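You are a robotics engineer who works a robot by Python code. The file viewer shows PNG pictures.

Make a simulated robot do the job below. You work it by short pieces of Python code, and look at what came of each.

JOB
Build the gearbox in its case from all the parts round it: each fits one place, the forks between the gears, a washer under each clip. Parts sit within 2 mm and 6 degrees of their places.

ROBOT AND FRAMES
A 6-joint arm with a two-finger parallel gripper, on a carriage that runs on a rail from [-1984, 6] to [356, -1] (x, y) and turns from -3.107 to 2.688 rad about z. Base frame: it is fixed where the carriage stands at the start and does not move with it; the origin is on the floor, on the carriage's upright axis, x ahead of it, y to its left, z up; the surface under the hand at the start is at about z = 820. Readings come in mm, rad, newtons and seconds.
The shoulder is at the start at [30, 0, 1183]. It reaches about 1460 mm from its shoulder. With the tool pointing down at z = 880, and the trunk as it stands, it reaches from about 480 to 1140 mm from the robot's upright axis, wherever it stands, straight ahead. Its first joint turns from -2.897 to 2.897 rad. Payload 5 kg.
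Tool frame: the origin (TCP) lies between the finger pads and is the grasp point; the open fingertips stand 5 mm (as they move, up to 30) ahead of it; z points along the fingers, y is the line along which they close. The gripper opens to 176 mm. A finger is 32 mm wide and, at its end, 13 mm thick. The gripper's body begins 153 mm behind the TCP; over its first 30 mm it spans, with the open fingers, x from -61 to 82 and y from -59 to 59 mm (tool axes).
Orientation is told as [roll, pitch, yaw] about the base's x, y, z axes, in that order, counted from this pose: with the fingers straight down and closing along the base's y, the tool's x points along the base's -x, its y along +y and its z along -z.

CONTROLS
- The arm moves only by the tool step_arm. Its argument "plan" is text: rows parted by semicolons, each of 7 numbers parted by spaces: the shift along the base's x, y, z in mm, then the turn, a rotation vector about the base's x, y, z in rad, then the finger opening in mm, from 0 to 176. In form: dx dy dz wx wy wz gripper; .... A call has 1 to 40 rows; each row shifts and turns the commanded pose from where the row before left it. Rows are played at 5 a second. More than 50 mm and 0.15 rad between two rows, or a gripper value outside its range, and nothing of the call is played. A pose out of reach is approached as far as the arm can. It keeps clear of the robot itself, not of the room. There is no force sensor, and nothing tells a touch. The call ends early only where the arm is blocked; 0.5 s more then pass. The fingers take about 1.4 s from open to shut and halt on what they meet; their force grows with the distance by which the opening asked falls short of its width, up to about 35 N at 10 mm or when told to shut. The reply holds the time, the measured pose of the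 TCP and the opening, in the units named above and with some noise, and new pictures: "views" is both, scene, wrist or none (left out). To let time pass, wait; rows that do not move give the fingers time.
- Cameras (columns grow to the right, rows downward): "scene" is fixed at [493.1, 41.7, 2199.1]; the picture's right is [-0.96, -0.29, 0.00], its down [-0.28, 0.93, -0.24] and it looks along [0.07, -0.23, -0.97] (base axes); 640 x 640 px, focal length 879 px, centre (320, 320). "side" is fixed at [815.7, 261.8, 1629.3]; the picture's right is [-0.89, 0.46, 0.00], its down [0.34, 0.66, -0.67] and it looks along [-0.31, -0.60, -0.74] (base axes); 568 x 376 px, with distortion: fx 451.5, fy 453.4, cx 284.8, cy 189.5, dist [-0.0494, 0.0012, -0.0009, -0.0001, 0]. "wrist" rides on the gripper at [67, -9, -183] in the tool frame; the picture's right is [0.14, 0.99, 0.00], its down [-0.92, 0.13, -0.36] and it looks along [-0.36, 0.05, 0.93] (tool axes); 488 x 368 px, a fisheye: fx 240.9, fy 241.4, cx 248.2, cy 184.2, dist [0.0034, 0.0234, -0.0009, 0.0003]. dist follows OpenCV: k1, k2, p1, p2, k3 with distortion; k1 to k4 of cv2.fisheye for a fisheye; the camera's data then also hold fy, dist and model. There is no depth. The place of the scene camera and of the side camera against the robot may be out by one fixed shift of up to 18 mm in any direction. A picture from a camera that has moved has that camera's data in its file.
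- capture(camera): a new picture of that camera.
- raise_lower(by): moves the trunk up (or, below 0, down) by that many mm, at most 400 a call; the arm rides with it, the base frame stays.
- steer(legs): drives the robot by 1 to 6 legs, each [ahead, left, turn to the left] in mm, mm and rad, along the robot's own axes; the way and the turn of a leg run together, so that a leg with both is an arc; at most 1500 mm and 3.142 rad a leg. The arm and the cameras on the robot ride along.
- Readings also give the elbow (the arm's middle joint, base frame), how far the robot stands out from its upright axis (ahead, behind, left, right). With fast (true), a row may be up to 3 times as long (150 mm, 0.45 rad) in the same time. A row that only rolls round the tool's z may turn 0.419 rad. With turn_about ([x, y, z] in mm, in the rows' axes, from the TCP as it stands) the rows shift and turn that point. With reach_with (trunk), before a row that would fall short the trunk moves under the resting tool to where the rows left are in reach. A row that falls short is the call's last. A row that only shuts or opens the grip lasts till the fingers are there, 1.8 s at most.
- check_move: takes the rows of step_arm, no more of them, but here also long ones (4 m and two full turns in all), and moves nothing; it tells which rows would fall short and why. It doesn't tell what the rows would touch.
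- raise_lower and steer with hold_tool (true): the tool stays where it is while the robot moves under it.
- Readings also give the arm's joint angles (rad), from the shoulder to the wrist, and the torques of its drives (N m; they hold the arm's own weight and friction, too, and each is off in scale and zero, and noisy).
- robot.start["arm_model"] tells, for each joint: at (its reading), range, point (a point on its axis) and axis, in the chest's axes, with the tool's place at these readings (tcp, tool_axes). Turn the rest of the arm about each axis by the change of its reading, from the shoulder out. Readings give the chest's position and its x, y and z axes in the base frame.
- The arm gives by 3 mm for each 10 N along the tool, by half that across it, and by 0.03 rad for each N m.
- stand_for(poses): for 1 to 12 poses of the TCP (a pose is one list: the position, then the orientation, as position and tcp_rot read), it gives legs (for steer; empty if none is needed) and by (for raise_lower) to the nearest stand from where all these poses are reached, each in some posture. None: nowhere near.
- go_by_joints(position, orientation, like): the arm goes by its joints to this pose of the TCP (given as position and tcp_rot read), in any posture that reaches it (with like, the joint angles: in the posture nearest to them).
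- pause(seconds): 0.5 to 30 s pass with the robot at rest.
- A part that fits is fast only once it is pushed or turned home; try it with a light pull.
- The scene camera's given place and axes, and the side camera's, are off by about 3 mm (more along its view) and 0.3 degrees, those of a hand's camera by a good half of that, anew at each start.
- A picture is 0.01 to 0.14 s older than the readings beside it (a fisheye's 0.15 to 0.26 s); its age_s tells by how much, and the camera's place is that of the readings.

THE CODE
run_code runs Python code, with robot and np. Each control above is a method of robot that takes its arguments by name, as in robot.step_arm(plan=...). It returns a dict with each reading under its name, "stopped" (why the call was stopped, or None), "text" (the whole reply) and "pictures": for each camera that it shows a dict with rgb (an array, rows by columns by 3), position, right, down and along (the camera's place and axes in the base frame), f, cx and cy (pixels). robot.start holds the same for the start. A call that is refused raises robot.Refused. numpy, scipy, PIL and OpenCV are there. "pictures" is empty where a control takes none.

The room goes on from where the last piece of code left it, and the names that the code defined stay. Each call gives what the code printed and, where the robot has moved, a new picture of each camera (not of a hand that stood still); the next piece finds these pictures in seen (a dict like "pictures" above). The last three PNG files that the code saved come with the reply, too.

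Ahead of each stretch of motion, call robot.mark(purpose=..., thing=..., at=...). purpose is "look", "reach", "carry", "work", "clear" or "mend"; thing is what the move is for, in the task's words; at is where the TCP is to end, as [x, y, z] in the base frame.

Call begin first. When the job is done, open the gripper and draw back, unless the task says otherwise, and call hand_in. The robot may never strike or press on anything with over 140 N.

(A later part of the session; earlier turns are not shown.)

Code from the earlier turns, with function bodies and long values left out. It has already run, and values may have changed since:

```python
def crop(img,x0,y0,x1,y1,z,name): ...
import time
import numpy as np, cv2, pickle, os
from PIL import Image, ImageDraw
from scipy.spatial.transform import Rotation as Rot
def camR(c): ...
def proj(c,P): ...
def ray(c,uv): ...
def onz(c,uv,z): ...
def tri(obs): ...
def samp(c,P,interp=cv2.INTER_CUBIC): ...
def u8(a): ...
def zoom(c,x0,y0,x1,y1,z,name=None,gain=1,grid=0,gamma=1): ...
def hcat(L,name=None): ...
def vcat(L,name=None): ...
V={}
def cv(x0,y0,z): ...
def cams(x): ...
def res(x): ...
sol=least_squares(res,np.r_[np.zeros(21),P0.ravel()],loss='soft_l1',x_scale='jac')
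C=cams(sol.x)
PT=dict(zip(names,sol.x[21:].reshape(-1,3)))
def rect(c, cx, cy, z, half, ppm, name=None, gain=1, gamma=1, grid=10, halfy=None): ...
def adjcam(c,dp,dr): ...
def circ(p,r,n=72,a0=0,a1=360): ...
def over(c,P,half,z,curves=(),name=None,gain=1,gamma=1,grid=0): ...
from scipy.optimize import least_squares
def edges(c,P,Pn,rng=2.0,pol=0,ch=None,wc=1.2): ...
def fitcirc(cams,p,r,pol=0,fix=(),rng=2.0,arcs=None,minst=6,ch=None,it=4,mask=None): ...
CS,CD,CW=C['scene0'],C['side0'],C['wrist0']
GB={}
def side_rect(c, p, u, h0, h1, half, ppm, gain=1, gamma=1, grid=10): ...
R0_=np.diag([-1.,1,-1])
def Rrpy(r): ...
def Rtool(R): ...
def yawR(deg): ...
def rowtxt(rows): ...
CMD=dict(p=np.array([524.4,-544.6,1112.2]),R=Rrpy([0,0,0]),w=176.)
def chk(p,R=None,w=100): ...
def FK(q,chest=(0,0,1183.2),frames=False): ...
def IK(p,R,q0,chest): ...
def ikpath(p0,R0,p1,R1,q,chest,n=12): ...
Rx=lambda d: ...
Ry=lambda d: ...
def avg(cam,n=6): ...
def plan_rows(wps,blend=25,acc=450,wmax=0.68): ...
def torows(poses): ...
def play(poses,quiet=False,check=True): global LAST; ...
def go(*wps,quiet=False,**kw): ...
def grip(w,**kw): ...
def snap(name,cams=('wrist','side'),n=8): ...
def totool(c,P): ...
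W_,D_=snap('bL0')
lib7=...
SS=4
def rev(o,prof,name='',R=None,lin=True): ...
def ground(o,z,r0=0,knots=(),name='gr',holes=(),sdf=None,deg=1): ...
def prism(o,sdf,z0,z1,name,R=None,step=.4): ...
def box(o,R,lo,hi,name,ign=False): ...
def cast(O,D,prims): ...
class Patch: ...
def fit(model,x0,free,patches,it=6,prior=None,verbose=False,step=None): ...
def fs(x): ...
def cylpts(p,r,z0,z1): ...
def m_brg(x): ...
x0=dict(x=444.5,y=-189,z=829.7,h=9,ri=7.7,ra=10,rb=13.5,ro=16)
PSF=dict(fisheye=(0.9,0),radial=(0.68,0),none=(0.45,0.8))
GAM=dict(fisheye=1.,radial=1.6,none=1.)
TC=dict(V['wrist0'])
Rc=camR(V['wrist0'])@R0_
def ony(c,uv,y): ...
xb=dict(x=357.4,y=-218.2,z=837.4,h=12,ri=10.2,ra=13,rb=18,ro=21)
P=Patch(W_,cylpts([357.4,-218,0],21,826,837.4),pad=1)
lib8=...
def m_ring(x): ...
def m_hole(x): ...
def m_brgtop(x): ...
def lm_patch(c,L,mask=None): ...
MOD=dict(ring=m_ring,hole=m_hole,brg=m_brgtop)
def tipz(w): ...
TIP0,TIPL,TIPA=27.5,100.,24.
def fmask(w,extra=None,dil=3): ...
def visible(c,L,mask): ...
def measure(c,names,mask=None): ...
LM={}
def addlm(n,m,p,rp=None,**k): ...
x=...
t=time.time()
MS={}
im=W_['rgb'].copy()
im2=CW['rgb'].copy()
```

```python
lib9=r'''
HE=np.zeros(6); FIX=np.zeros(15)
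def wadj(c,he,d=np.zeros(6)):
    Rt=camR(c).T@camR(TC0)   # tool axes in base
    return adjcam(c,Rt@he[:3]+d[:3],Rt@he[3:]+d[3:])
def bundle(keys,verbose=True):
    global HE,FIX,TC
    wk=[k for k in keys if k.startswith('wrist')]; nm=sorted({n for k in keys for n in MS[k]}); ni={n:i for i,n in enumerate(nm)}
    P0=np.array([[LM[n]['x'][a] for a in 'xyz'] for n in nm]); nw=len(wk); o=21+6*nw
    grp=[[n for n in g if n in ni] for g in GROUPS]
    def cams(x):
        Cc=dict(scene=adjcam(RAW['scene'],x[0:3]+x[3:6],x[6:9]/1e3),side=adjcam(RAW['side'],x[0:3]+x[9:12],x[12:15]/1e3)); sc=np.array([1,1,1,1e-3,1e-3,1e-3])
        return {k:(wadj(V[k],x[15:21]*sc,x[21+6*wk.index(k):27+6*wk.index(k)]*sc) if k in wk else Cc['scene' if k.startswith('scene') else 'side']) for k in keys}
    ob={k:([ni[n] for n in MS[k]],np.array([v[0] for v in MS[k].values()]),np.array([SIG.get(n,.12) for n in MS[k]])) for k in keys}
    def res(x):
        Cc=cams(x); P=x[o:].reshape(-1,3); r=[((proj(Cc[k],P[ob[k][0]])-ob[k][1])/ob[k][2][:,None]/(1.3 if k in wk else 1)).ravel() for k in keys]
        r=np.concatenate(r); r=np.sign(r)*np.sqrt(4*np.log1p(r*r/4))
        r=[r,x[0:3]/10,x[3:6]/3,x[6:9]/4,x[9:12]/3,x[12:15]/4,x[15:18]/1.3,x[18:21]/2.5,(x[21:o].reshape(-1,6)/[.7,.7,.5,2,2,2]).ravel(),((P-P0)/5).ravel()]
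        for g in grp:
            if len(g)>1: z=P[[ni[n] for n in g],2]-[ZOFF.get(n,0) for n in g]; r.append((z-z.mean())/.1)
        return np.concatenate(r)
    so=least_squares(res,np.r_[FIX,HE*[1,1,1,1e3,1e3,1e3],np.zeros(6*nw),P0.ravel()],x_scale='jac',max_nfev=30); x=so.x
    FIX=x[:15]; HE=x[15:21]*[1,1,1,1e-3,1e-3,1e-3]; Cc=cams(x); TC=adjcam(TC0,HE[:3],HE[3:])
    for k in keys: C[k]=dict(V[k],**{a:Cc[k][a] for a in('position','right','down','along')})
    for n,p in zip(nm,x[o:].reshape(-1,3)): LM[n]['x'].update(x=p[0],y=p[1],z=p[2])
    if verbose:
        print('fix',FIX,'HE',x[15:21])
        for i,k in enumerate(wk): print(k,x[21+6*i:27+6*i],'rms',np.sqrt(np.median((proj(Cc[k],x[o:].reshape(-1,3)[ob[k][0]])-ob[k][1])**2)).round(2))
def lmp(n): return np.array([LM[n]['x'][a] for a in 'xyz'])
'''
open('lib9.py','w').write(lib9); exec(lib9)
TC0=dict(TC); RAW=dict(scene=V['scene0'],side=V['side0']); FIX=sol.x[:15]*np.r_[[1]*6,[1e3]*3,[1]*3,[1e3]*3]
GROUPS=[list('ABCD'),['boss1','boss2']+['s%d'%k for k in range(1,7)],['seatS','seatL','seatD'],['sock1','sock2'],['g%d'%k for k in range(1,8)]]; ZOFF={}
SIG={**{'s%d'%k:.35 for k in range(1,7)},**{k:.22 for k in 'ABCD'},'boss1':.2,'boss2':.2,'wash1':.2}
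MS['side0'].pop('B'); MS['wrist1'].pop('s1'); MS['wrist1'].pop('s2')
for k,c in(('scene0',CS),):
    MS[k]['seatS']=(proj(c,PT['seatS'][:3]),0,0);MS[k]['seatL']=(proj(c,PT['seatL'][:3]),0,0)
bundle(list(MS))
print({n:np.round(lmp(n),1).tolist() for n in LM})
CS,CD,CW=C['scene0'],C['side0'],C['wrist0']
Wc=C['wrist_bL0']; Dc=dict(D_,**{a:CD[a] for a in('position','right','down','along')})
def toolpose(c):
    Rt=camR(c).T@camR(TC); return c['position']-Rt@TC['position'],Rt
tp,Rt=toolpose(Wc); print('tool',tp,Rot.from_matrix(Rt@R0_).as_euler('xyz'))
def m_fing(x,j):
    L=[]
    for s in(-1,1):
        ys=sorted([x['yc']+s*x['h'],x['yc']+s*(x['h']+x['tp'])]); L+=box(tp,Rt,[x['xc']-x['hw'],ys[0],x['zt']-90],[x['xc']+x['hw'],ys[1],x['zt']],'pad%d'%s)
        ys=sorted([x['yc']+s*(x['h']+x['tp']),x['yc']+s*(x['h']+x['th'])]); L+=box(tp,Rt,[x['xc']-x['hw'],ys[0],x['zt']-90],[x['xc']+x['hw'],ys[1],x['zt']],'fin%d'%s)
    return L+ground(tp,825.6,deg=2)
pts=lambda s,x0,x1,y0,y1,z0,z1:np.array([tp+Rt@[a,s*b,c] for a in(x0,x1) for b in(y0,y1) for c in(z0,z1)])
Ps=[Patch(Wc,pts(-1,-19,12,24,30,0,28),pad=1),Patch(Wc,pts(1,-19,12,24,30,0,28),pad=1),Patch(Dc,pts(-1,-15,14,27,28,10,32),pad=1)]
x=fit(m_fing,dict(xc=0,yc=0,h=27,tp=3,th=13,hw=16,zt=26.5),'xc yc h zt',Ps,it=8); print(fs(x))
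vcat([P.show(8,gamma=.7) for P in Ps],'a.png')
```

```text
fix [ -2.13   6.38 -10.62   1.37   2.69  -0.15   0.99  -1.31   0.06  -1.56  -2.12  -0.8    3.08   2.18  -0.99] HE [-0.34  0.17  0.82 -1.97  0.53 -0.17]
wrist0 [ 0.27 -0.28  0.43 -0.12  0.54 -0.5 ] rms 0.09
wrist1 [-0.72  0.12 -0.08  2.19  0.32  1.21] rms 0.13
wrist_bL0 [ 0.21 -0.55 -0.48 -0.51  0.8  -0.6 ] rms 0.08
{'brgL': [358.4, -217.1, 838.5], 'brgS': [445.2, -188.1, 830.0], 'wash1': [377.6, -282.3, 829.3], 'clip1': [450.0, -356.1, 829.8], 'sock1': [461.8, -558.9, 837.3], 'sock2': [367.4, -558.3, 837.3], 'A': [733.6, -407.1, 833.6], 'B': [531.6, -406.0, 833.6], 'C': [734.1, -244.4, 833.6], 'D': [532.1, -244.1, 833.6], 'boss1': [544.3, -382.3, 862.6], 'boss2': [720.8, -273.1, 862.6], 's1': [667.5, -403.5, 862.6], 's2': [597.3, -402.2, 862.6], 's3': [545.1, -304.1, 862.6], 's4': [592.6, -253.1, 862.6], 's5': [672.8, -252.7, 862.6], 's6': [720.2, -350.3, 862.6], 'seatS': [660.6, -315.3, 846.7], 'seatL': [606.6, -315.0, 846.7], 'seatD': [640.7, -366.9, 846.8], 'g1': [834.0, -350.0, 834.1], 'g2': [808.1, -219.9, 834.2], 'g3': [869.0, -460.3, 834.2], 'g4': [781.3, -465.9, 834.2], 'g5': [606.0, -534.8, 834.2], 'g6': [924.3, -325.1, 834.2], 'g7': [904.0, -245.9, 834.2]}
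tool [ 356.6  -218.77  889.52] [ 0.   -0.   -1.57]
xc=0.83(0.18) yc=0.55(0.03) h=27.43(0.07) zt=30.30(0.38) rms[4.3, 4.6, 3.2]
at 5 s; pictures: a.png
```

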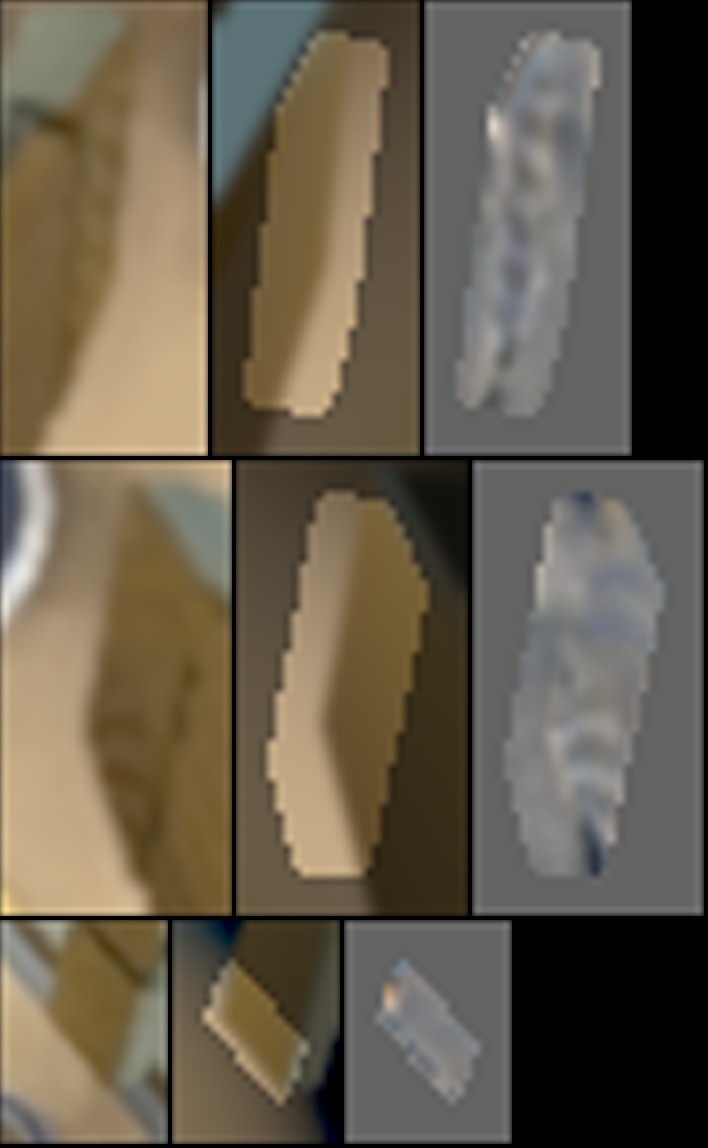

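```python
TIP0,TIPL,TIPA=30.,100.,22.
HE[:3]-=[0.5,0.55,0]; TC=adjcam(TC0,HE[:3],HE[3:]); HEF=HE.copy()
for n in('seatS','seatL','seatD','boss1','boss2'):
    L=LM[n]; Ps=[lm_patch(c,L,m) for c,m in((CD,None),)+(((Wc,None),) if n[:4]=='seat' else ((CS,None),))]
    x=fit(m_hole,L['x'],'x y ri d',Ps,it=8); print(n,fs(x))
    if n=='seatL': vcat([P.show(8) for P in Ps],'a.png')
print('bearing in tool frame',(lmp('brgL')-toolpose(Wc)[0]),toolpose(Wc)[0]-CMD['p'])
zoom(Wc,370,170,488,310,8,'b.png',grid=10)
```

```text
seatS x=660.94(0.05) y=-315.26(0.04) ri=15.80(0.05) d=4.90(0.15) rms[5.6, 1.9]
seatL x=606.80(0.05) y=-315.10(0.05) ri=20.97(0.05) d=5.20(0.12) rms[5.7, 3.0]
seatD x=641.14(0.06) y=-367.71(0.05) ri=7.60(0.05) d=5.79(0.26) rms[9.0, 1.7]
boss1 x=544.48(0.08) y=-382.27(0.14) ri=5.09(0.12) d=3.21(0.36) rms[14.6, 14.7]
boss2 x=720.84(0.10) y=-273.16(0.15) ri=5.07(0.13) d=5.05(0.46) rms[18.9, 15.5]
bearing in tool frame [  1.23   1.21 -51.  ] [-0.25 -0.07 -0.48]
at 5 s; pictures: a.png, b.png
```

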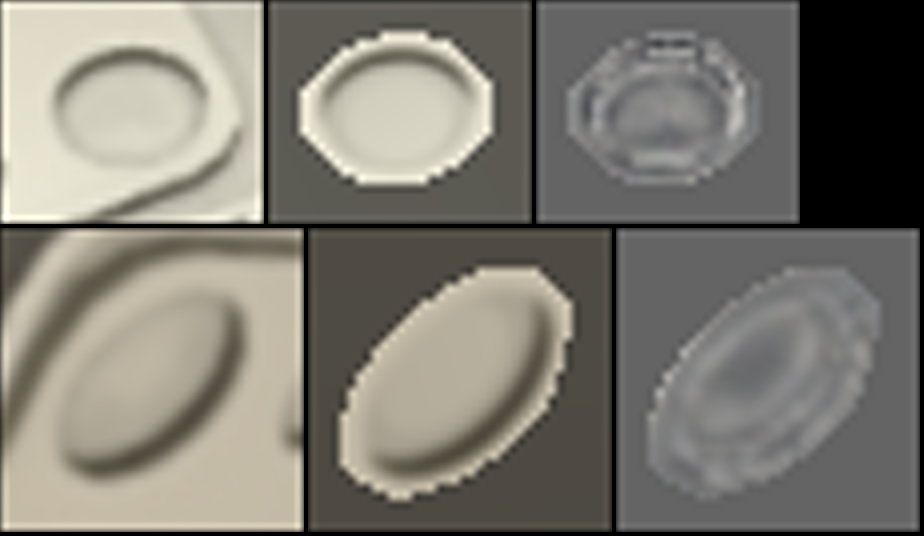

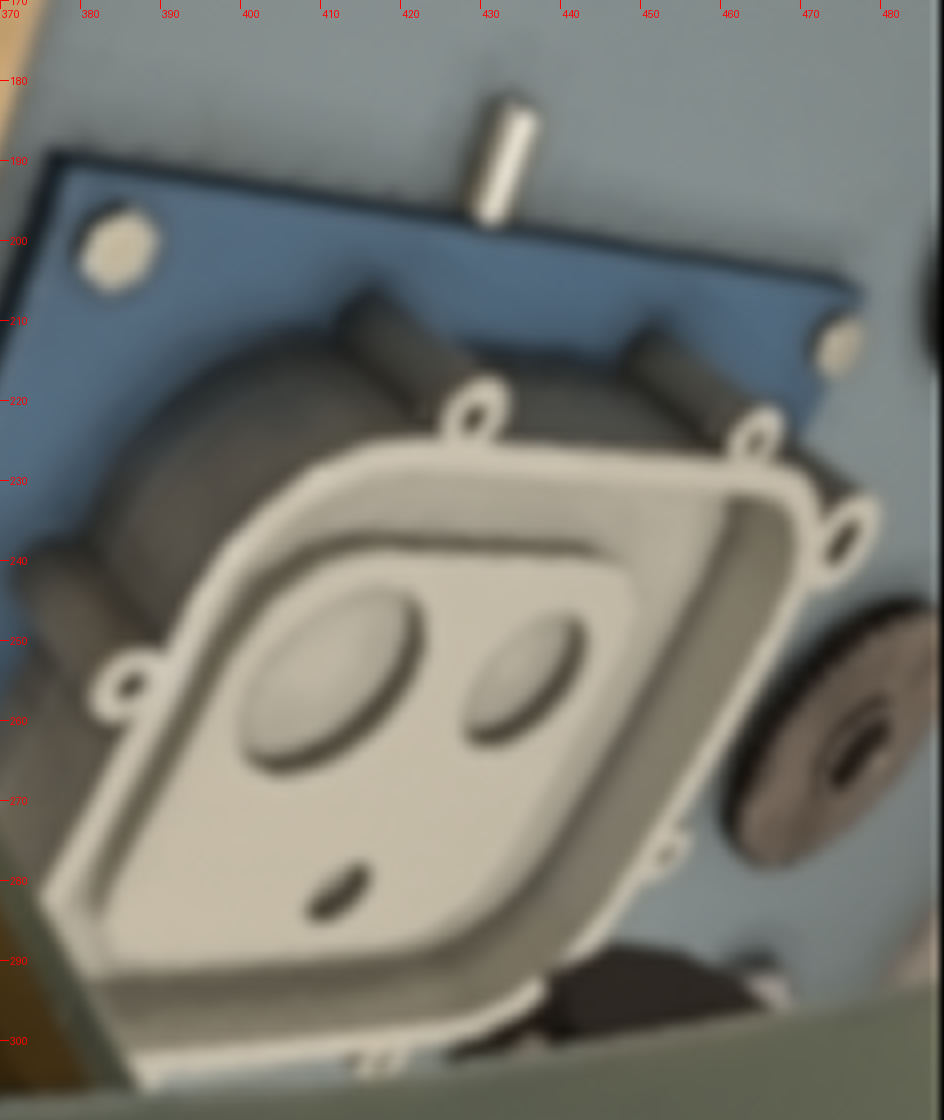

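```python
go(dict(p=[358.6,-217.0,863.0],v=70))
grip(32)
W_,D_=snap('bL1')
hcat([zoom(W_,190,130,310,230,6,grid=10),over(D_,[357,-218,845],25,12)],'a.png')
```

```text
t 6.2 cmd [ 358.6 -217.   863. ] err [ 1.9 -0.2 -0.3] rot(mrad) [-0. -3. -0.] w 53.8 tq [-3.46, -48.77, -0.98, -2.34, 0.06, 0.3, 0.05] chest z 1182.0
t 6.7 cmd [ 358.6 -217.   863. ] err [ 2.1 -0.6 -0.2] rot(mrad) [-0. -3. -0.] w 41.3 tq [-3.42, -51.34, -0.23, -1.37, 0.21, 0.34, -0.17] chest z 1182.0
at 7 s; pictures: scene, wrist, side, a.png
```

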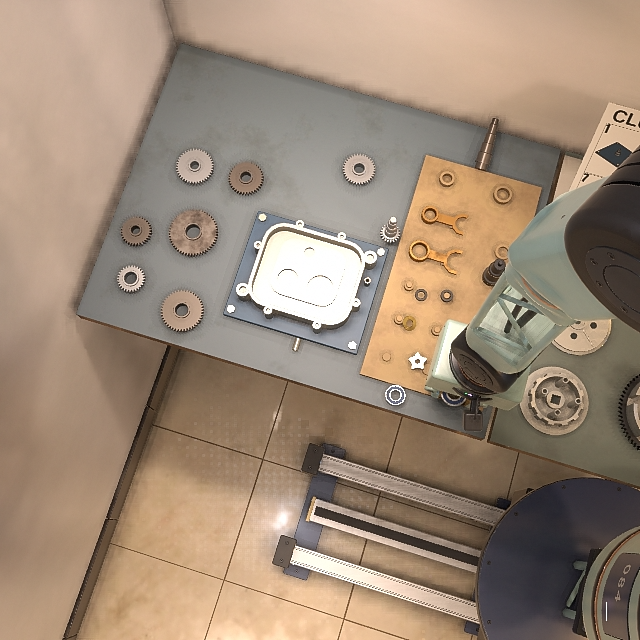

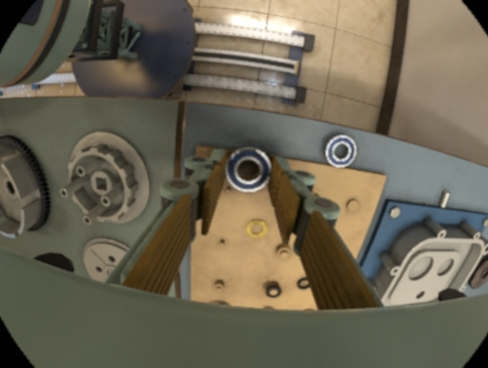

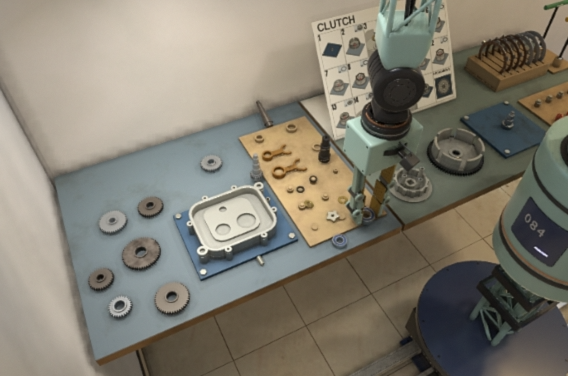

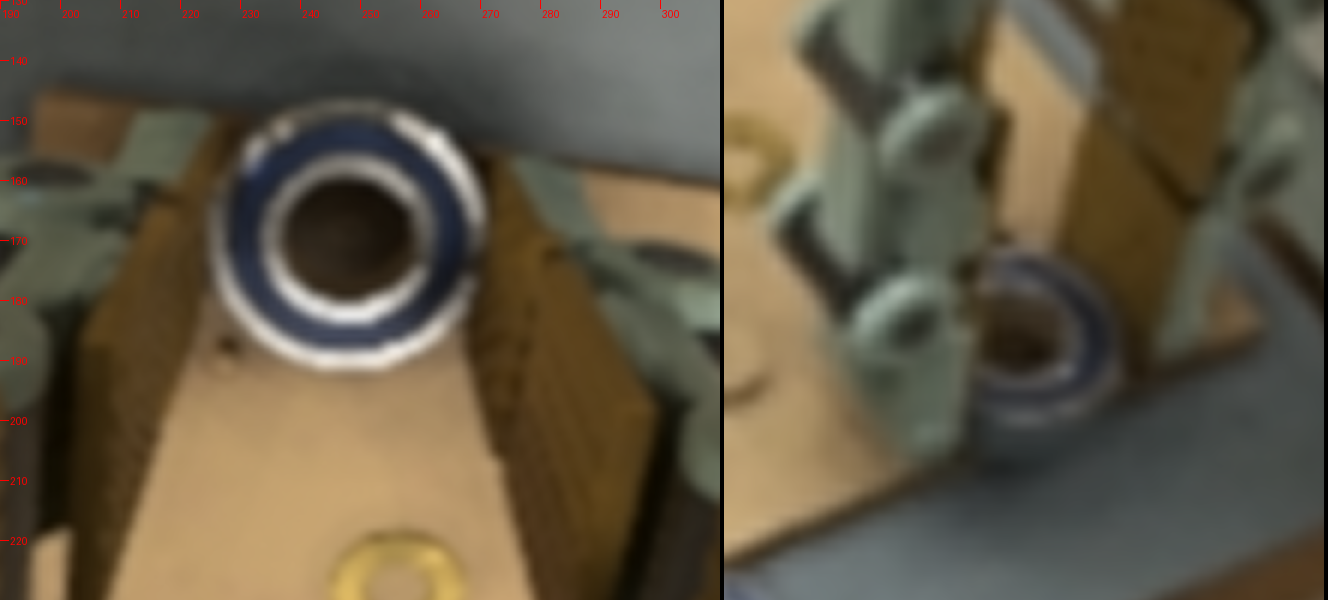

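```python
src=open('lib7.py').read().replace("""add((n,0),i,one); add((n,'x'),i,x/p['r1']*.3); add((n,'y'),i,y/p['r1']*.3)
""","""add((n,0),i,one); add((n,'x'),i,x/p['r1']*.5); add((n,'y'),i,y/p['r1']*.5)
                if p['r0']>0:
                    a=np.arctan2(y,x)
                    for m in(2,3,4): add((n,'c',m),i,np.cos(m*a)*.6/m); add((n,'s',m),i,np.sin(m*a)*.6/m)
""").replace("PSF=dict(fisheye=(0.95,0),radial=(0.7,0),none=(0.45,0.0)); GAM=dict(fisheye=1.,radial=1.,none=1.)","PSF=dict(fisheye=(0.9,0),radial=(0.68,0),none=(0.45,0.8)); GAM=dict(fisheye=1.,radial=1.6,none=1.)")
open('lib7.py','w').write(src); exec(src)
def m_held_brg(x):
    o=[x['x'],x['y'],x['z']]
    return rev(o,[(0,-x['h']),(x['ri'],-x['h']),(x['ri'],0),(x['ra'],0),(x['rb'],0),(x['ro']+9,0)],'b')
def toolcam(c):
    """the wrist picture as a camera in an upright frame that rides with the tool (origin TCP, x=-tool x, z up)"""
    R=camR(TC)@R0_; return dict(c,position=R0_@TC['position'],right=R[0],down=R[1],along=R[2])
W1=W_
L=LM['brgL']; x=dict(L['x'],x=0,y=0,z=-24.3); P=Patch(toolcam(W1),circ([0,0,-24.3],19.8,24),pad=0); x=fit(m_brgtop,x,'x y ra rb ri',[P]); print('held',fs(x))
robot.mark(purpose="carry",thing="large bearing",at=[606.7,-315,878])
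go(dict(p=[358.6,-217,900],v=150),dict(p=[420,-228,925],b=40),dict(p=[600,-266,925]))
W_,D_=snap('bL2'); W_['w']=41
P=Patch(toolcam(W_),circ([0,0,-24.3],19.8,24),pad=0); x=fit(m_brgtop,x,'x y ra rb ri',[P]); print('held',fs(x))
zoom(W_,110,70,390,310,4,'a.png',grid=20)
```

```text
held x=-0.011(0.013) y=0.110(0.017) ra=13.25(0.03) rb=18.09(0.02) ri=10.11(0.02) rms[7.4]
t 9.8 cmd [ 600. -266.  925.] err [ 2.1 -0.1  1.2] rot(mrad) [-0. -3. -0.] w 41.3 tq [-3.37, -60.98, -1.33, -15.24, -0.36, 0.49, -0.24] chest z 1182.0
held x=-0.10(0.04) y=-0.05(0.06) ra=13.14(0.06) rb=18.30(0.06) ri=10.82(0.06) rms[15.7]
at 10 s; pictures: scene, wrist, side, a.png
```

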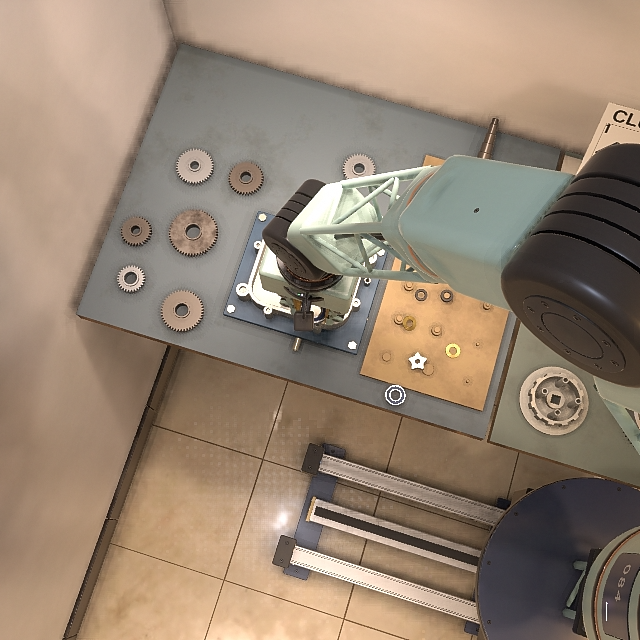

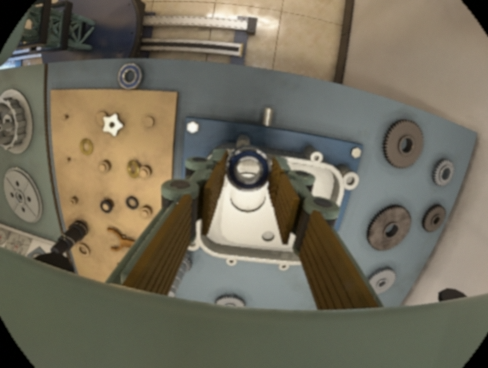

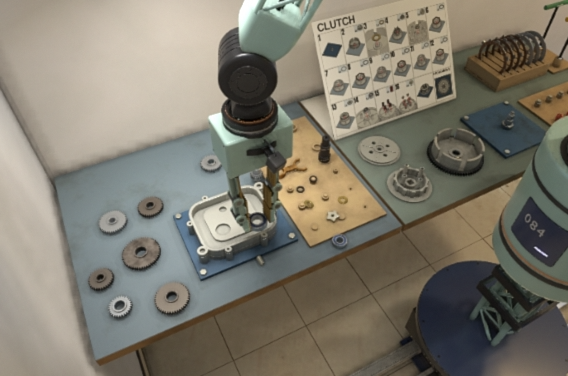

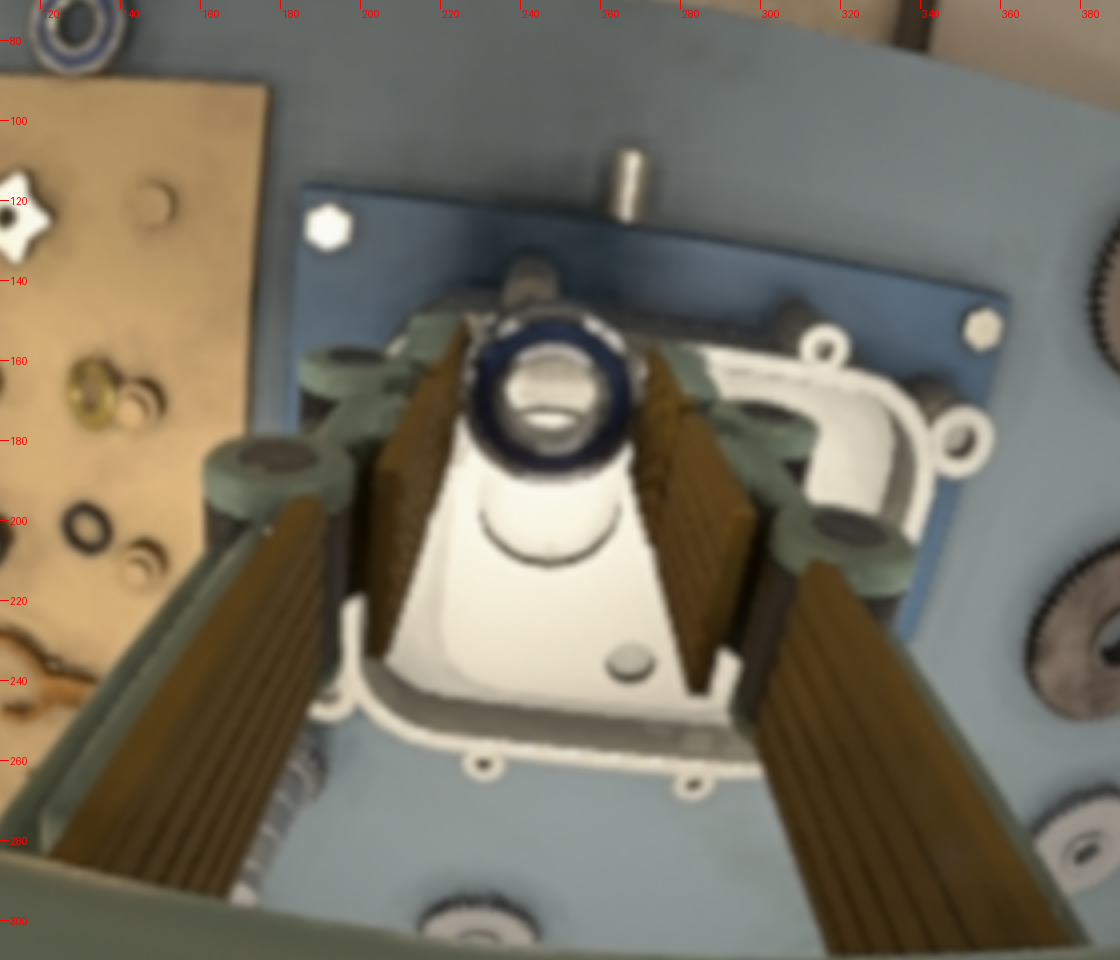

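```python
lib10=r'''
def fmask(w,extra=None,dil=3):
    M=np.zeros((368,488),np.uint8); zt=tipz(w); h=w/2+.3
    def hull(P):
        P=np.array(P,float); Q=np.concatenate([P+(P[i]-P)*t for i in range(len(P)) for t in(0,.25,.5)])
        cv2.fillConvexPoly(M,cv2.convexHull(np.round(proj(TC,Q)).astype(np.int32)),1)
    for s in(-1,1):
        hull([[x,s*y,z] for x in(-16,16) for y in(h,h+13) for z in(zt,zt-78)])
        hull([[x,s*y,z] for x in(-19,21) for y in(h+6,h+26) for z in(zt-26,zt-48)])
        hull([[x,s*y,z] for x in(-19,21) for y in(h+6,h+27) for z in(zt-72,zt-95)])
        hull([[x,s*y,zt-88] for x in(-17,17) for y in(h+5,h+24)]+[[x,s*y,-150] for x in(-17,17) for y in(26,47)])
    if extra is not None:
        for e in (extra if isinstance(extra,list) else [extra]): hull(e)
    xs=np.arange(488); yb=np.interp(xs,[0,40,90,180,250,310,380,440,487],[246,260,279,298,307,309,306,299,291])
    M[np.arange(368)[:,None]>yb[None]]=1
    M[np.hypot(*np.meshgrid(xs-248,np.arange(368)-184))>265]=1; M[:2]=1;M[:,:2]=1;M[:,-2:]=1
    return cv2.dilate(M,np.ones((dil,dil),np.uint8))==0
def visible(c,L,mask,frac=.99):
    x=L['x']; u=proj(c,circ([x['x'],x['y'],x['z']],L.get('rp',x.get('ro',0)),13)); H,W=c['rgb'].shape[:2]
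    if u.min()<6 or (u[:,0]>W-7).any() or (u[:,1]>H-7).any(): return False
    d=np.array([x['x'],x['y'],x['z']])-c['position']
    if np.hypot(d[0],d[1])>1.3*abs(d[2]): return False
    return mask is None or mask[np.round(u[:,1]).astype(int),np.round(u[:,0]).astype(int)].mean()>=L.get('frac',frac)
def locate(key,w,extra=None,skip=(),names=None,show=True):
    """measure the landmarks in a wrist picture and solve for its pose against the map"""
    c0=wadj(V[key],HE); m=fmask(w,extra); V[key]['mask']=m
    ms=measure(c0,[n for n in (names or LM) if n not in skip and n not in GONE],m); MS[key]=ms
    P=np.array([lmp(n) for n in ms]); uv=np.array([v[0] for v in ms.values()]); sg=np.array([SIG.get(n,.12) for n in ms])*1.3
    def f(d):
        r=((proj(adjcam(c0,d[:3],d[3:]/1e3),P)-uv)/sg[:,None]).ravel(); return np.r_[np.sign(r)*np.sqrt(4*np.log1p(r*r/4)),d/[1,1,.6,2,2,2]]
    d=least_squares(f,np.zeros(6)).x; c=adjcam(c0,d[:3],d[3:]/1e3); C[key]=c
    tp,Rt=toolpose(c); cm=V[key]['cmd']; er=(Rot.from_matrix(Rt@R0_)*cm['R'].inv()).as_rotvec()*1e3
    if show:
        print(key,'resid',' '.join('%s(%.1f,%.1f)'%(n,*(onz(c,u,p[2])-p)[:2]) for n,p,u in zip(ms,P,uv)))
        print('  tcp-cmd seen',tp-cm['p'],'rot',np.round(er,1),' read',np.array(V[key]['r']['position'])-cm['p'],' campose',toolpose(c0)[0]-cm['p'])
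    return c
def fixedcam(v,kind): return dict(v,**{a:C[kind+'0'][a] for a in('position','right','down','along')})
def t2b(c,P):
    """upright tool frame -> base"""
    tp,Rt=toolpose(c); return tp+np.asarray(P,float)@(Rt@R0_).T
'''
open('lib10.py','w').write(lib10); exec(lib10)
GONE={'brgL'}
LM['seatL']['frac']=.45
ex=cylpts([0,0,0],21.5,24,36.5)
c=locate('wrist_bL1',41.3,ex); c=locate('wrist_bL2',41.3,ex,skip=('sock1','sock2'))
im=W_['rgb'].copy(); im[~W_['mask']]*=.6; Image.fromarray(u8(im)).save('a.png')
bundle(list(MS)); print({n:np.round(lmp(n),2).tolist() for n in LM})
```

```text
wrist_bL1 resid brgS(-0.0,0.0) wash1(-0.4,-0.1) D(0.5,0.0)
  tcp-cmd seen [ 0.48 -0.37 -0.43] rot [-0.  -0.5 -0.3]  read [ 2.1 -0.6 -0.2]  campose [-1.11  0.19  0.  ]
wrist_bL2 resid brgS(-0.1,0.1) wash1(0.9,-0.9) clip1(0.2,0.7) C(0.5,-0.1) D(-0.5,0.0) boss2(0.0,-0.2) s1(0.1,-0.3) s2(0.2,-1.6) s5(-0.0,-0.5) seatL(0.0,0.1) g1(0.1,0.2) g2(-0.1,-0.2) g7(-0.2,0.0)
  tcp-cmd seen [0.14 0.53 1.14] rot [-0.2 -1.7 -0.1]  read [ 2.1 -0.1  1.2]  campose [ 0.22 -0.08  0.17]
fix [-1.75  6.76 -9.12  1.28  2.56  0.11  1.45 -1.17 -0.28 -1.44 -1.95 -0.93  3.76  2.2  -1.22] HE [-0.11  0.38  0.05 -1.6   0.74 -0.02]
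wrist0 [ 0.46 -0.22  0.37  0.07  0.64 -0.75] rms 0.1
wrist1 [-0.65  0.2  -0.14  2.39  0.34  0.97] rms 0.13
wrist_bL0 [ 0.   -0.22 -0.49  0.14  1.25 -0.65] rms 0.05
wrist_bL1 [ 0.58 -0.44 -0.36 -0.14 -0.18  0.06] rms 0.05
wrist_bL2 [-0.46  0.45  0.61 -0.5   0.36  0.38] rms 0.07
{'brgL': [358.22, -216.45, 838.66], 'brgS': [445.16, -187.35, 830.26], 'wash1': [377.43, -282.08, 829.0], 'clip1': [449.87, -355.61, 829.64], 'sock1': [461.72, -558.69, 837.19], 'sock2': [367.12, -558.08, 837.2], 'A': [733.74, -406.7, 834.11], 'B': [531.6, -405.56, 834.13], 'C': [734.39, -243.88, 834.13], 'D': [532.04, -243.35, 834.16], 'boss1': [544.29, -381.93, 862.77], 'boss2': [721.06, -272.76, 862.77], 's1': [667.61, -403.22, 862.79], 's2': [597.41, -402.13, 862.78], 's3': [545.13, -303.66, 862.79], 's4': [592.68, -252.59, 862.78], 's5': [673.02, -252.4, 862.78], 's6': [720.44, -349.94, 862.78], 'seatS': [660.82, -314.89, 846.8], 'seatL': [606.72, -314.52, 846.8], 'seatD': [640.8, -366.58, 846.83], 'g1': [834.38, -349.68, 834.05], 'g2': [808.46, -219.56, 834.07], 'g3': [869.4, -460.14, 834.1], 'g4': [781.59, -465.71, 834.08], 'g5': [606.05, -534.64, 834.07], 'g6': [924.77, -324.86, 834.09], 'g7': [904.5, -245.59, 834.06]}
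at 10 s; pictures: a.png
```

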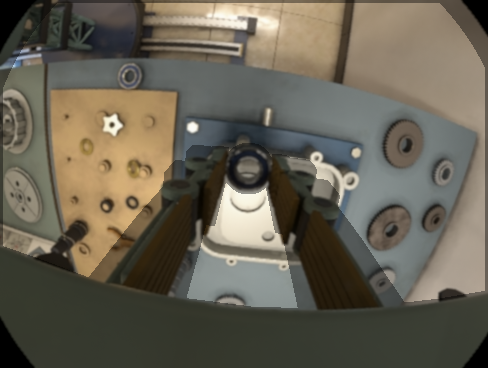

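```python
c=C['wrist_bL1']; zb=lmp('brgL')[2]-toolpose(c)[0][2]; print('top of bearing rel tcp',zb)
P=Patch(toolcam(W1),circ([0,0,zb],19.8,24),pad=0); xh=fit(m_brgtop,dict(LM['brgL']['x'],x=0,y=0,z=zb),'x y ra rb ri',[P]); print('held',fs(xh))
held=np.array([xh['x'],xh['y'],zb])
c=C['wrist_bL2']; hb=t2b(c,held); tgt=lmp('seatL')+[0,0,12+3.5]
p=CMD['p']+tgt-hb; print(hb,p)
go(dict(p=[p[0],p[1],p[2]+22],v=150,b=20),dict(p=p,v=60))
W_,D_=snap('bL3')
c=locate('wrist_bL3',41.3,ex,skip=('sock1','sock2','seatL'))
hb=t2b(c,held); print('bearing - seat',hb-lmp('seatL'))
Dc=fixedcam(D_,'side')
cur=[circ(lmp('seatL'),21.3),circ(hb,21),circ(hb-[0,0,12],21)]
hcat([over(c,hb,45,7,cur),over(Dc,hb,22,14,cur)],'a.png')
```

```text
top of bearing rel tcp -23.993548504915225
held x=-0.654(0.014) y=0.814(0.018) ra=13.26(0.03) rb=18.09(0.03) ri=10.12(0.03) rms[8.0]
[ 600.56 -265.07  901.81] [ 606.16 -315.46  885.48]
t 11.5 cmd [ 606.16 -315.46  885.48] err [ 1.5  1.1 -0.5] rot(mrad) [-1. -3. -0.] w 41.3 tq [-2.68, -64.45, -0.16, -13.55, 0.16, 0.12, 0.05] chest z 1182.0
wrist_bL3 resid brgS(-0.1,-0.0) wash1(0.5,-0.1) clip1(0.1,0.4) C(0.2,-0.2) D(-0.4,0.1) boss2(-0.1,-0.2) s2(-0.1,-0.5) s4(0.2,0.3) s5(-0.0,-0.4) s6(0.3,-0.3) g1(0.1,-0.0) g2(-0.2,0.1)
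  tcp-cmd seen [ 0.16  1.23 -0.3 ] rot [-1.8 -1.2 -0.4]  read [ 1.54  1.06 -0.48]  campose [-1.22  0.99 -0.87]
bearing - seat [ 0.44  0.91 14.39]
at 11 s; pictures: scene, wrist, side, a.png
```

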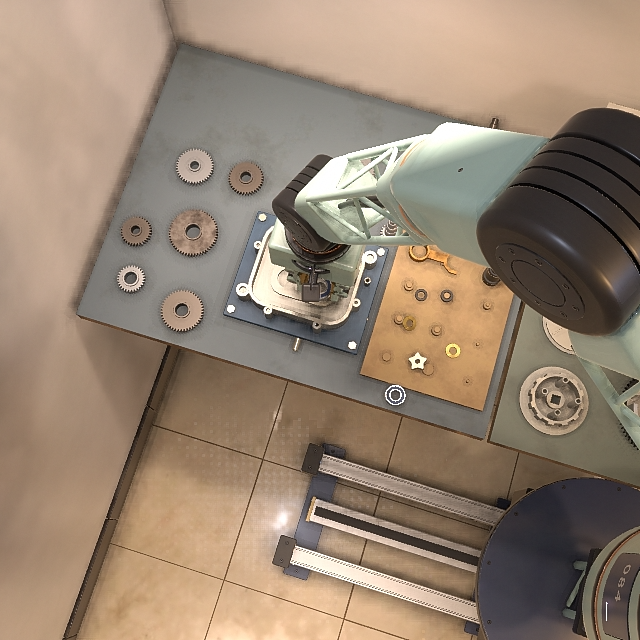

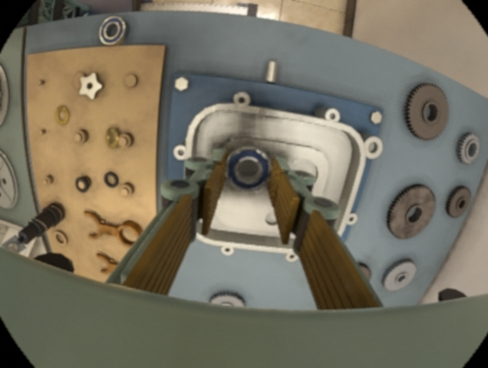

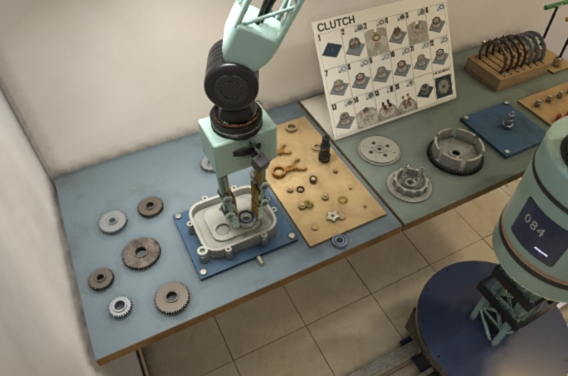

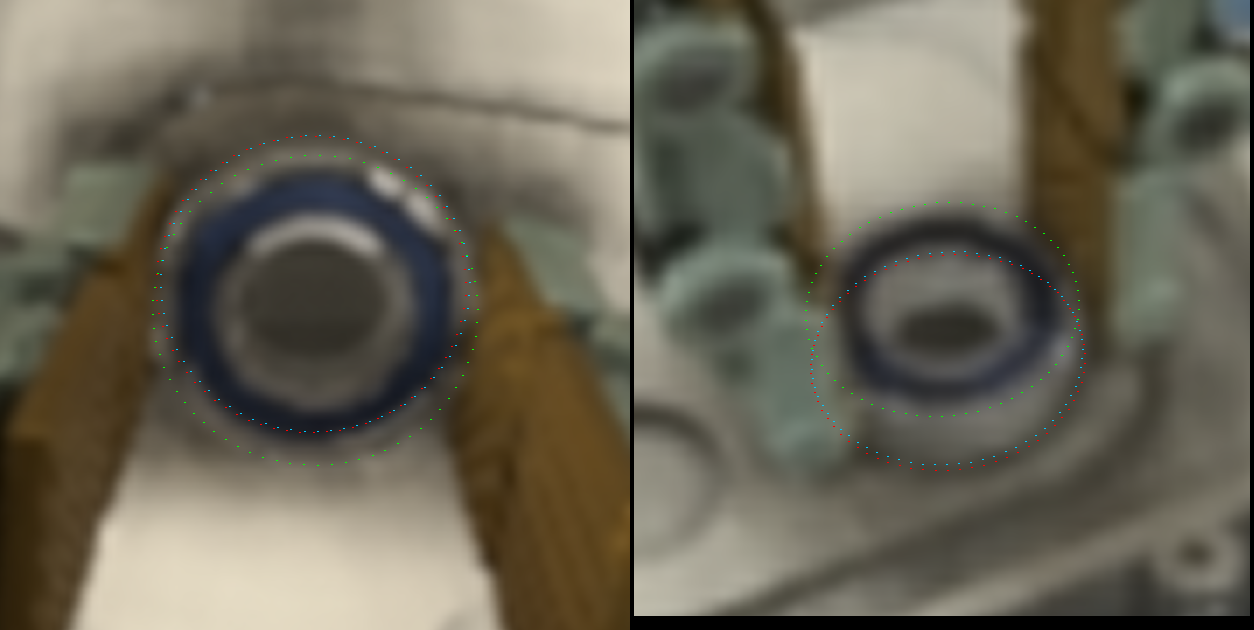

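```python
P=Patch(Dc,circ(hb,19.5,24),pad=0); x=fit(m_brgtop,dict(xh,x=hb[0],y=hb[1],z=hb[2]),'x y',[P]); print('side',fs(x),np.array([x['x'],x['y']])-lmp('seatL')[:2])
P=Patch(toolcam(W_),circ([0,0,zb],19.8,24),pad=0); x=fit(m_brgtop,xh,'x y',[P]); print('held',fs(x))
p=CMD['p']+[-0.45,-0.9,0]
go(dict(p=p+[0,0,-1],v=20),dict(p=p+[0,0,-6.5],v=12))
W_,D_=snap('bL4')
c=locate('wrist_bL4',41.3,ex,skip=('sock1','sock2','seatL'))
P=Patch(toolcam(W_),circ([0,0,zb],19.8,24),pad=0); x=fit(m_brgtop,xh,'x y',[P]); print('held',fs(x))
hb=t2b(c,held); print('bearing - seat',hb-lmp('seatL'))
Dc=fixedcam(D_,'side')
cur=[circ(lmp('seatL'),21.3),circ(hb,21)]
hcat([over(c,hb,45,7,cur),over(Dc,hb,22,14,cur)],'a.png')
```

```text
side x=606.30(0.21) y=-313.13(0.18) rms[5.0] [-0.42  1.39]
held x=-0.75(0.03) y=0.83(0.04) rms[7.3]
t 12.4 cmd [ 605.71 -316.36  878.98] err [ 1.3 -0.5  0.1] rot(mrad) [ 4.  1. -0.] w 41.3 tq [-1.9, -65.26, -0.49, -14.17, -0.35, -0.59, -0.1] chest z 1182.0
wrist_bL4 resid brgS(-0.4,0.1) wash1(0.3,-0.2) clip1(0.3,0.4) C(0.5,-0.1) D(-0.5,0.2) boss2(0.1,-0.2) s2(-0.1,-0.2) s3(-0.4,-0.8) s4(0.5,0.1) s5(0.0,-0.4) s6(0.3,0.0) g1(-0.3,0.2) g2(0.1,0.0)
  tcp-cmd seen [0.56 0.68 0.84] rot [ 1.7 -1.3  0. ]  read [ 1.29 -0.54  0.12]  campose [ 0.07 -0.14  1.19]
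held x=-0.73(0.03) y=0.81(0.04) rms[6.8]
bearing - seat [ 0.4  -0.46  9.04]
at 12 s; pictures: scene, wrist, side, a.png
```

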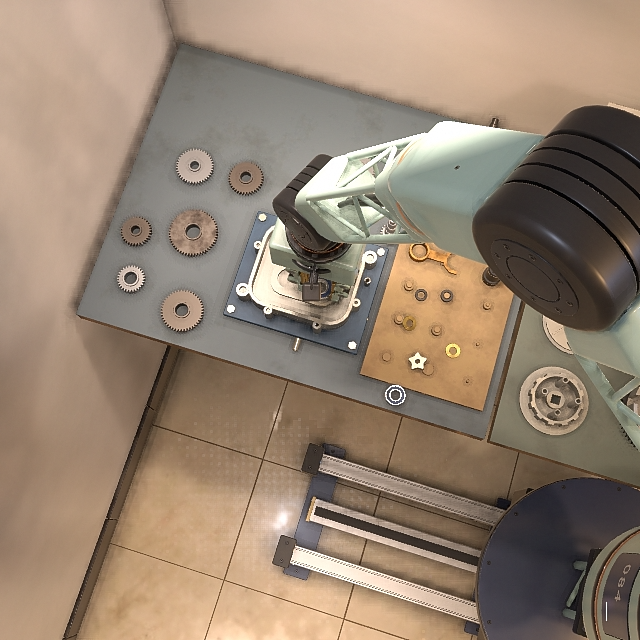

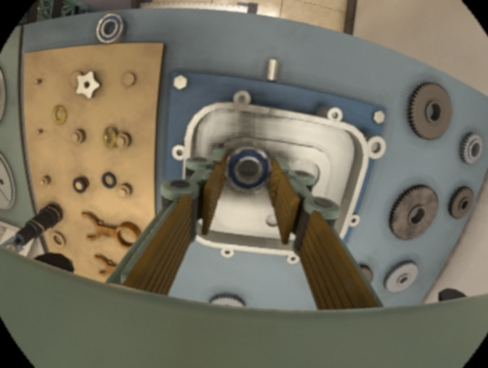

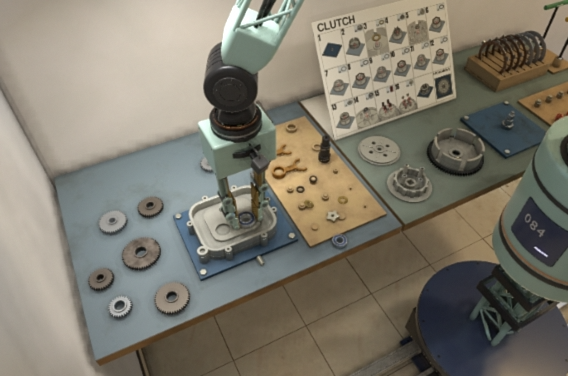

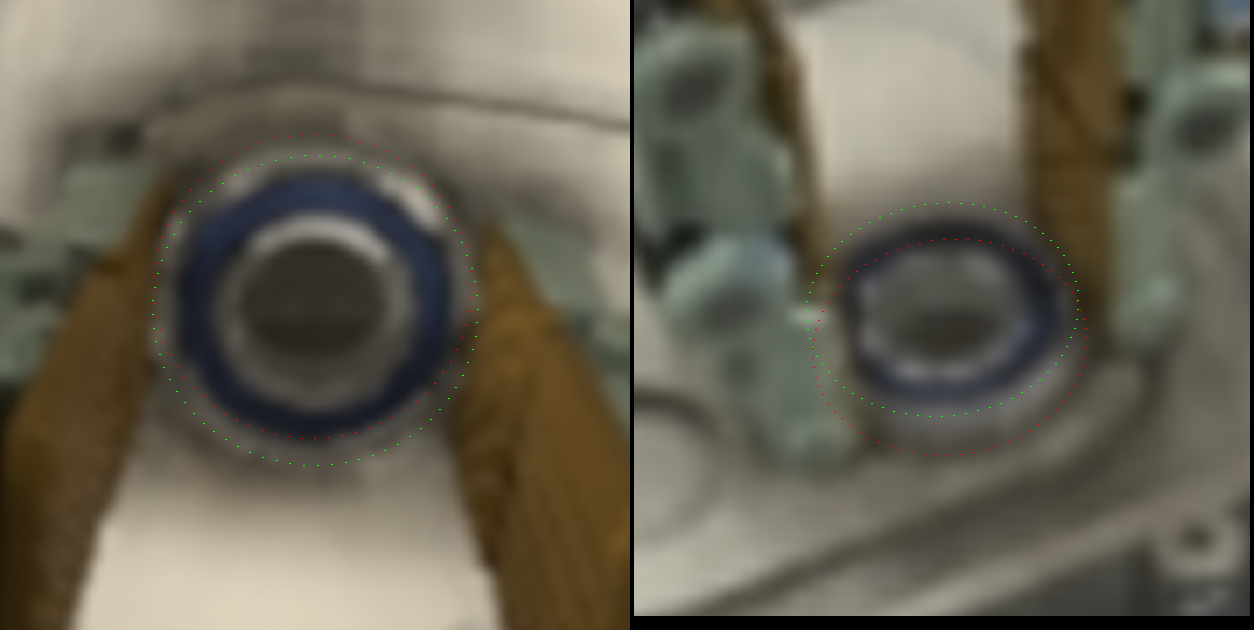

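```python
robot.mark(purpose="work",thing="large bearing",at=[605.7,-316.2,875])
go(dict(p=CMD['p']+[0,0.1,-5.5],v=12))
W_,D_=snap('bL5')
c=locate('wrist_bL5',41.3,ex,skip=('sock1','sock2','seatL'))
P=Patch(toolcam(W_),circ([0,0,zb],19.8,24),pad=0); x=fit(m_brgtop,xh,'x y',[P]); print('held',fs(x))
hb=t2b(c,held); print('bearing - seat',hb-lmp('seatL'))
```

```text
t 13.1 cmd [ 605.71 -316.26  873.48] err [ 1.2 -0.5  5.2] rot(mrad) [-1. -0.  1.] w 41.3 tq [-2.1, -57.19, -1.16, -11.53, -0.62, -0.82, 0.0] chest z 1182.1
wrist_bL5 resid brgS(-0.0,-0.0) wash1(0.4,0.0) clip1(0.1,0.4) C(0.3,-0.1) D(-0.3,0.1) boss2(-0.1,-0.1) s2(-0.1,-0.8) s3(-0.4,-0.6) s4(0.4,-0.2) s5(0.0,-0.1) s6(0.4,-0.2) g1(0.0,0.2) g2(-0.2,-0.0)
  tcp-cmd seen [0.25 0.5  4.79] rot [ 0.2 -0.2 -0.3]  read [ 1.19 -0.54  5.22]  campose [0.19 0.78 4.44]
held x=-0.72(0.03) y=0.81(0.04) rms[7.3]
bearing - seat [ 0.06 -0.57  7.48]
at 13 s; pictures: scene, wrist, side
```

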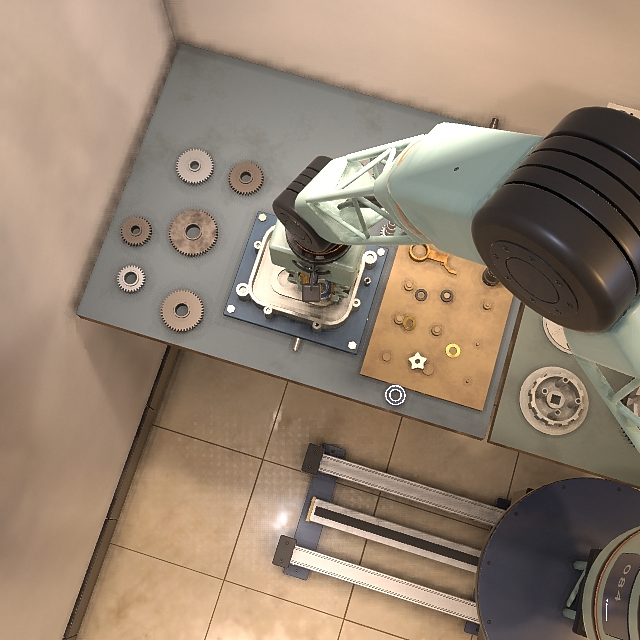

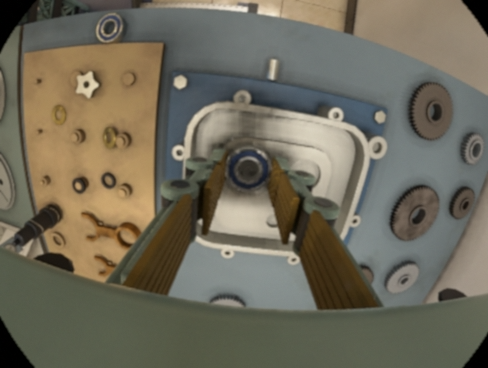

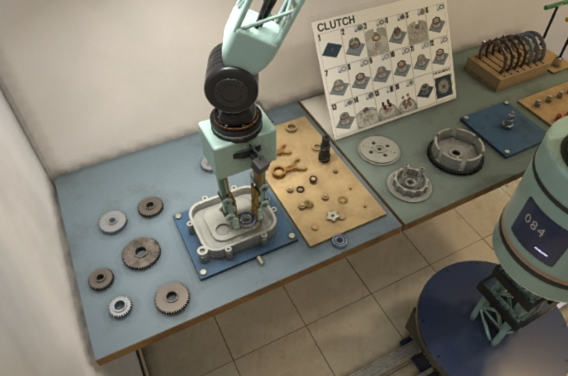

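```python
robot.mark(purpose="clear",thing="large bearing",at=[606,-316,910])
p=CMD['p'].copy()
play([(p+[0,0,4.5],CMD['R'],CMD['w']),(p+[0,0,4.5],CMD['R'],50.)],quiet=True)
robot.mark(purpose="reach",thing="small bearing",at=[445.2,-184.5,857])
go(dict(p=p+[0,0,42],v=150,b=18),dict(p=[500,-225,915],w=44,b=40),dict(p=[445,-184.8,900],b=15),dict(p=[445,-184.8,872],v=100))
W_,D_,S_=snap('bS0',('wrist','side','scene'))
c=locate('wrist_bS0',44)
print('bearing - tcp',lmp('brgS')-toolpose(c)[0])
addlm('brgL2','brg',lmp('seatL')+[0,0,7.3],h=12,ri=10.15,ra=13.3,rb=18.1,ro=21)
Dc=fixedcam(D_,'side'); Sc=fixedcam(S_,'scene')
Ps=[lm_patch(k,LM['brgL2']) for k in(Dc,Sc,c)]
x=fit(m_brgtop,LM['brgL2']['x'],'x y z',Ps); print(fs(x),lmp('seatL'))
hcat([over(k,lmp('brgL2'),h,400/2/h,[circ(lmp('brgL2'),21)]) for k,h in((Dc,16),(Sc,22),(c,25))],'a.png')
```

```text
t 16.5 cmd [ 445.  -184.8  872. ] err [ 0.5 -0.7  1.1] rot(mrad) [-4. -1. -1.] w 44.4 tq [-2.6, -54.71, 0.91, -8.34, -0.25, 0.24, -0.31] chest z 1182.0
wrist_bS0 resid brgS(0.0,0.1) clip1(-0.1,-0.3)
  tcp-cmd seen [-0.03 -0.49 -0.22] rot [-1.5 -1.9 -0.1]  read [ 0.5 -0.7  1.1]  campose [0.48 0.01 0.53]
bearing - tcp [  0.19  -2.06 -41.51]
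x=606.22(0.07) y=-314.58(0.09) z=852.92(0.18) rms[5.6, 30.8, 5.9] [ 606.72 -314.52  846.8 ]
at 17 s; pictures: scene, wrist, side, a.png
```

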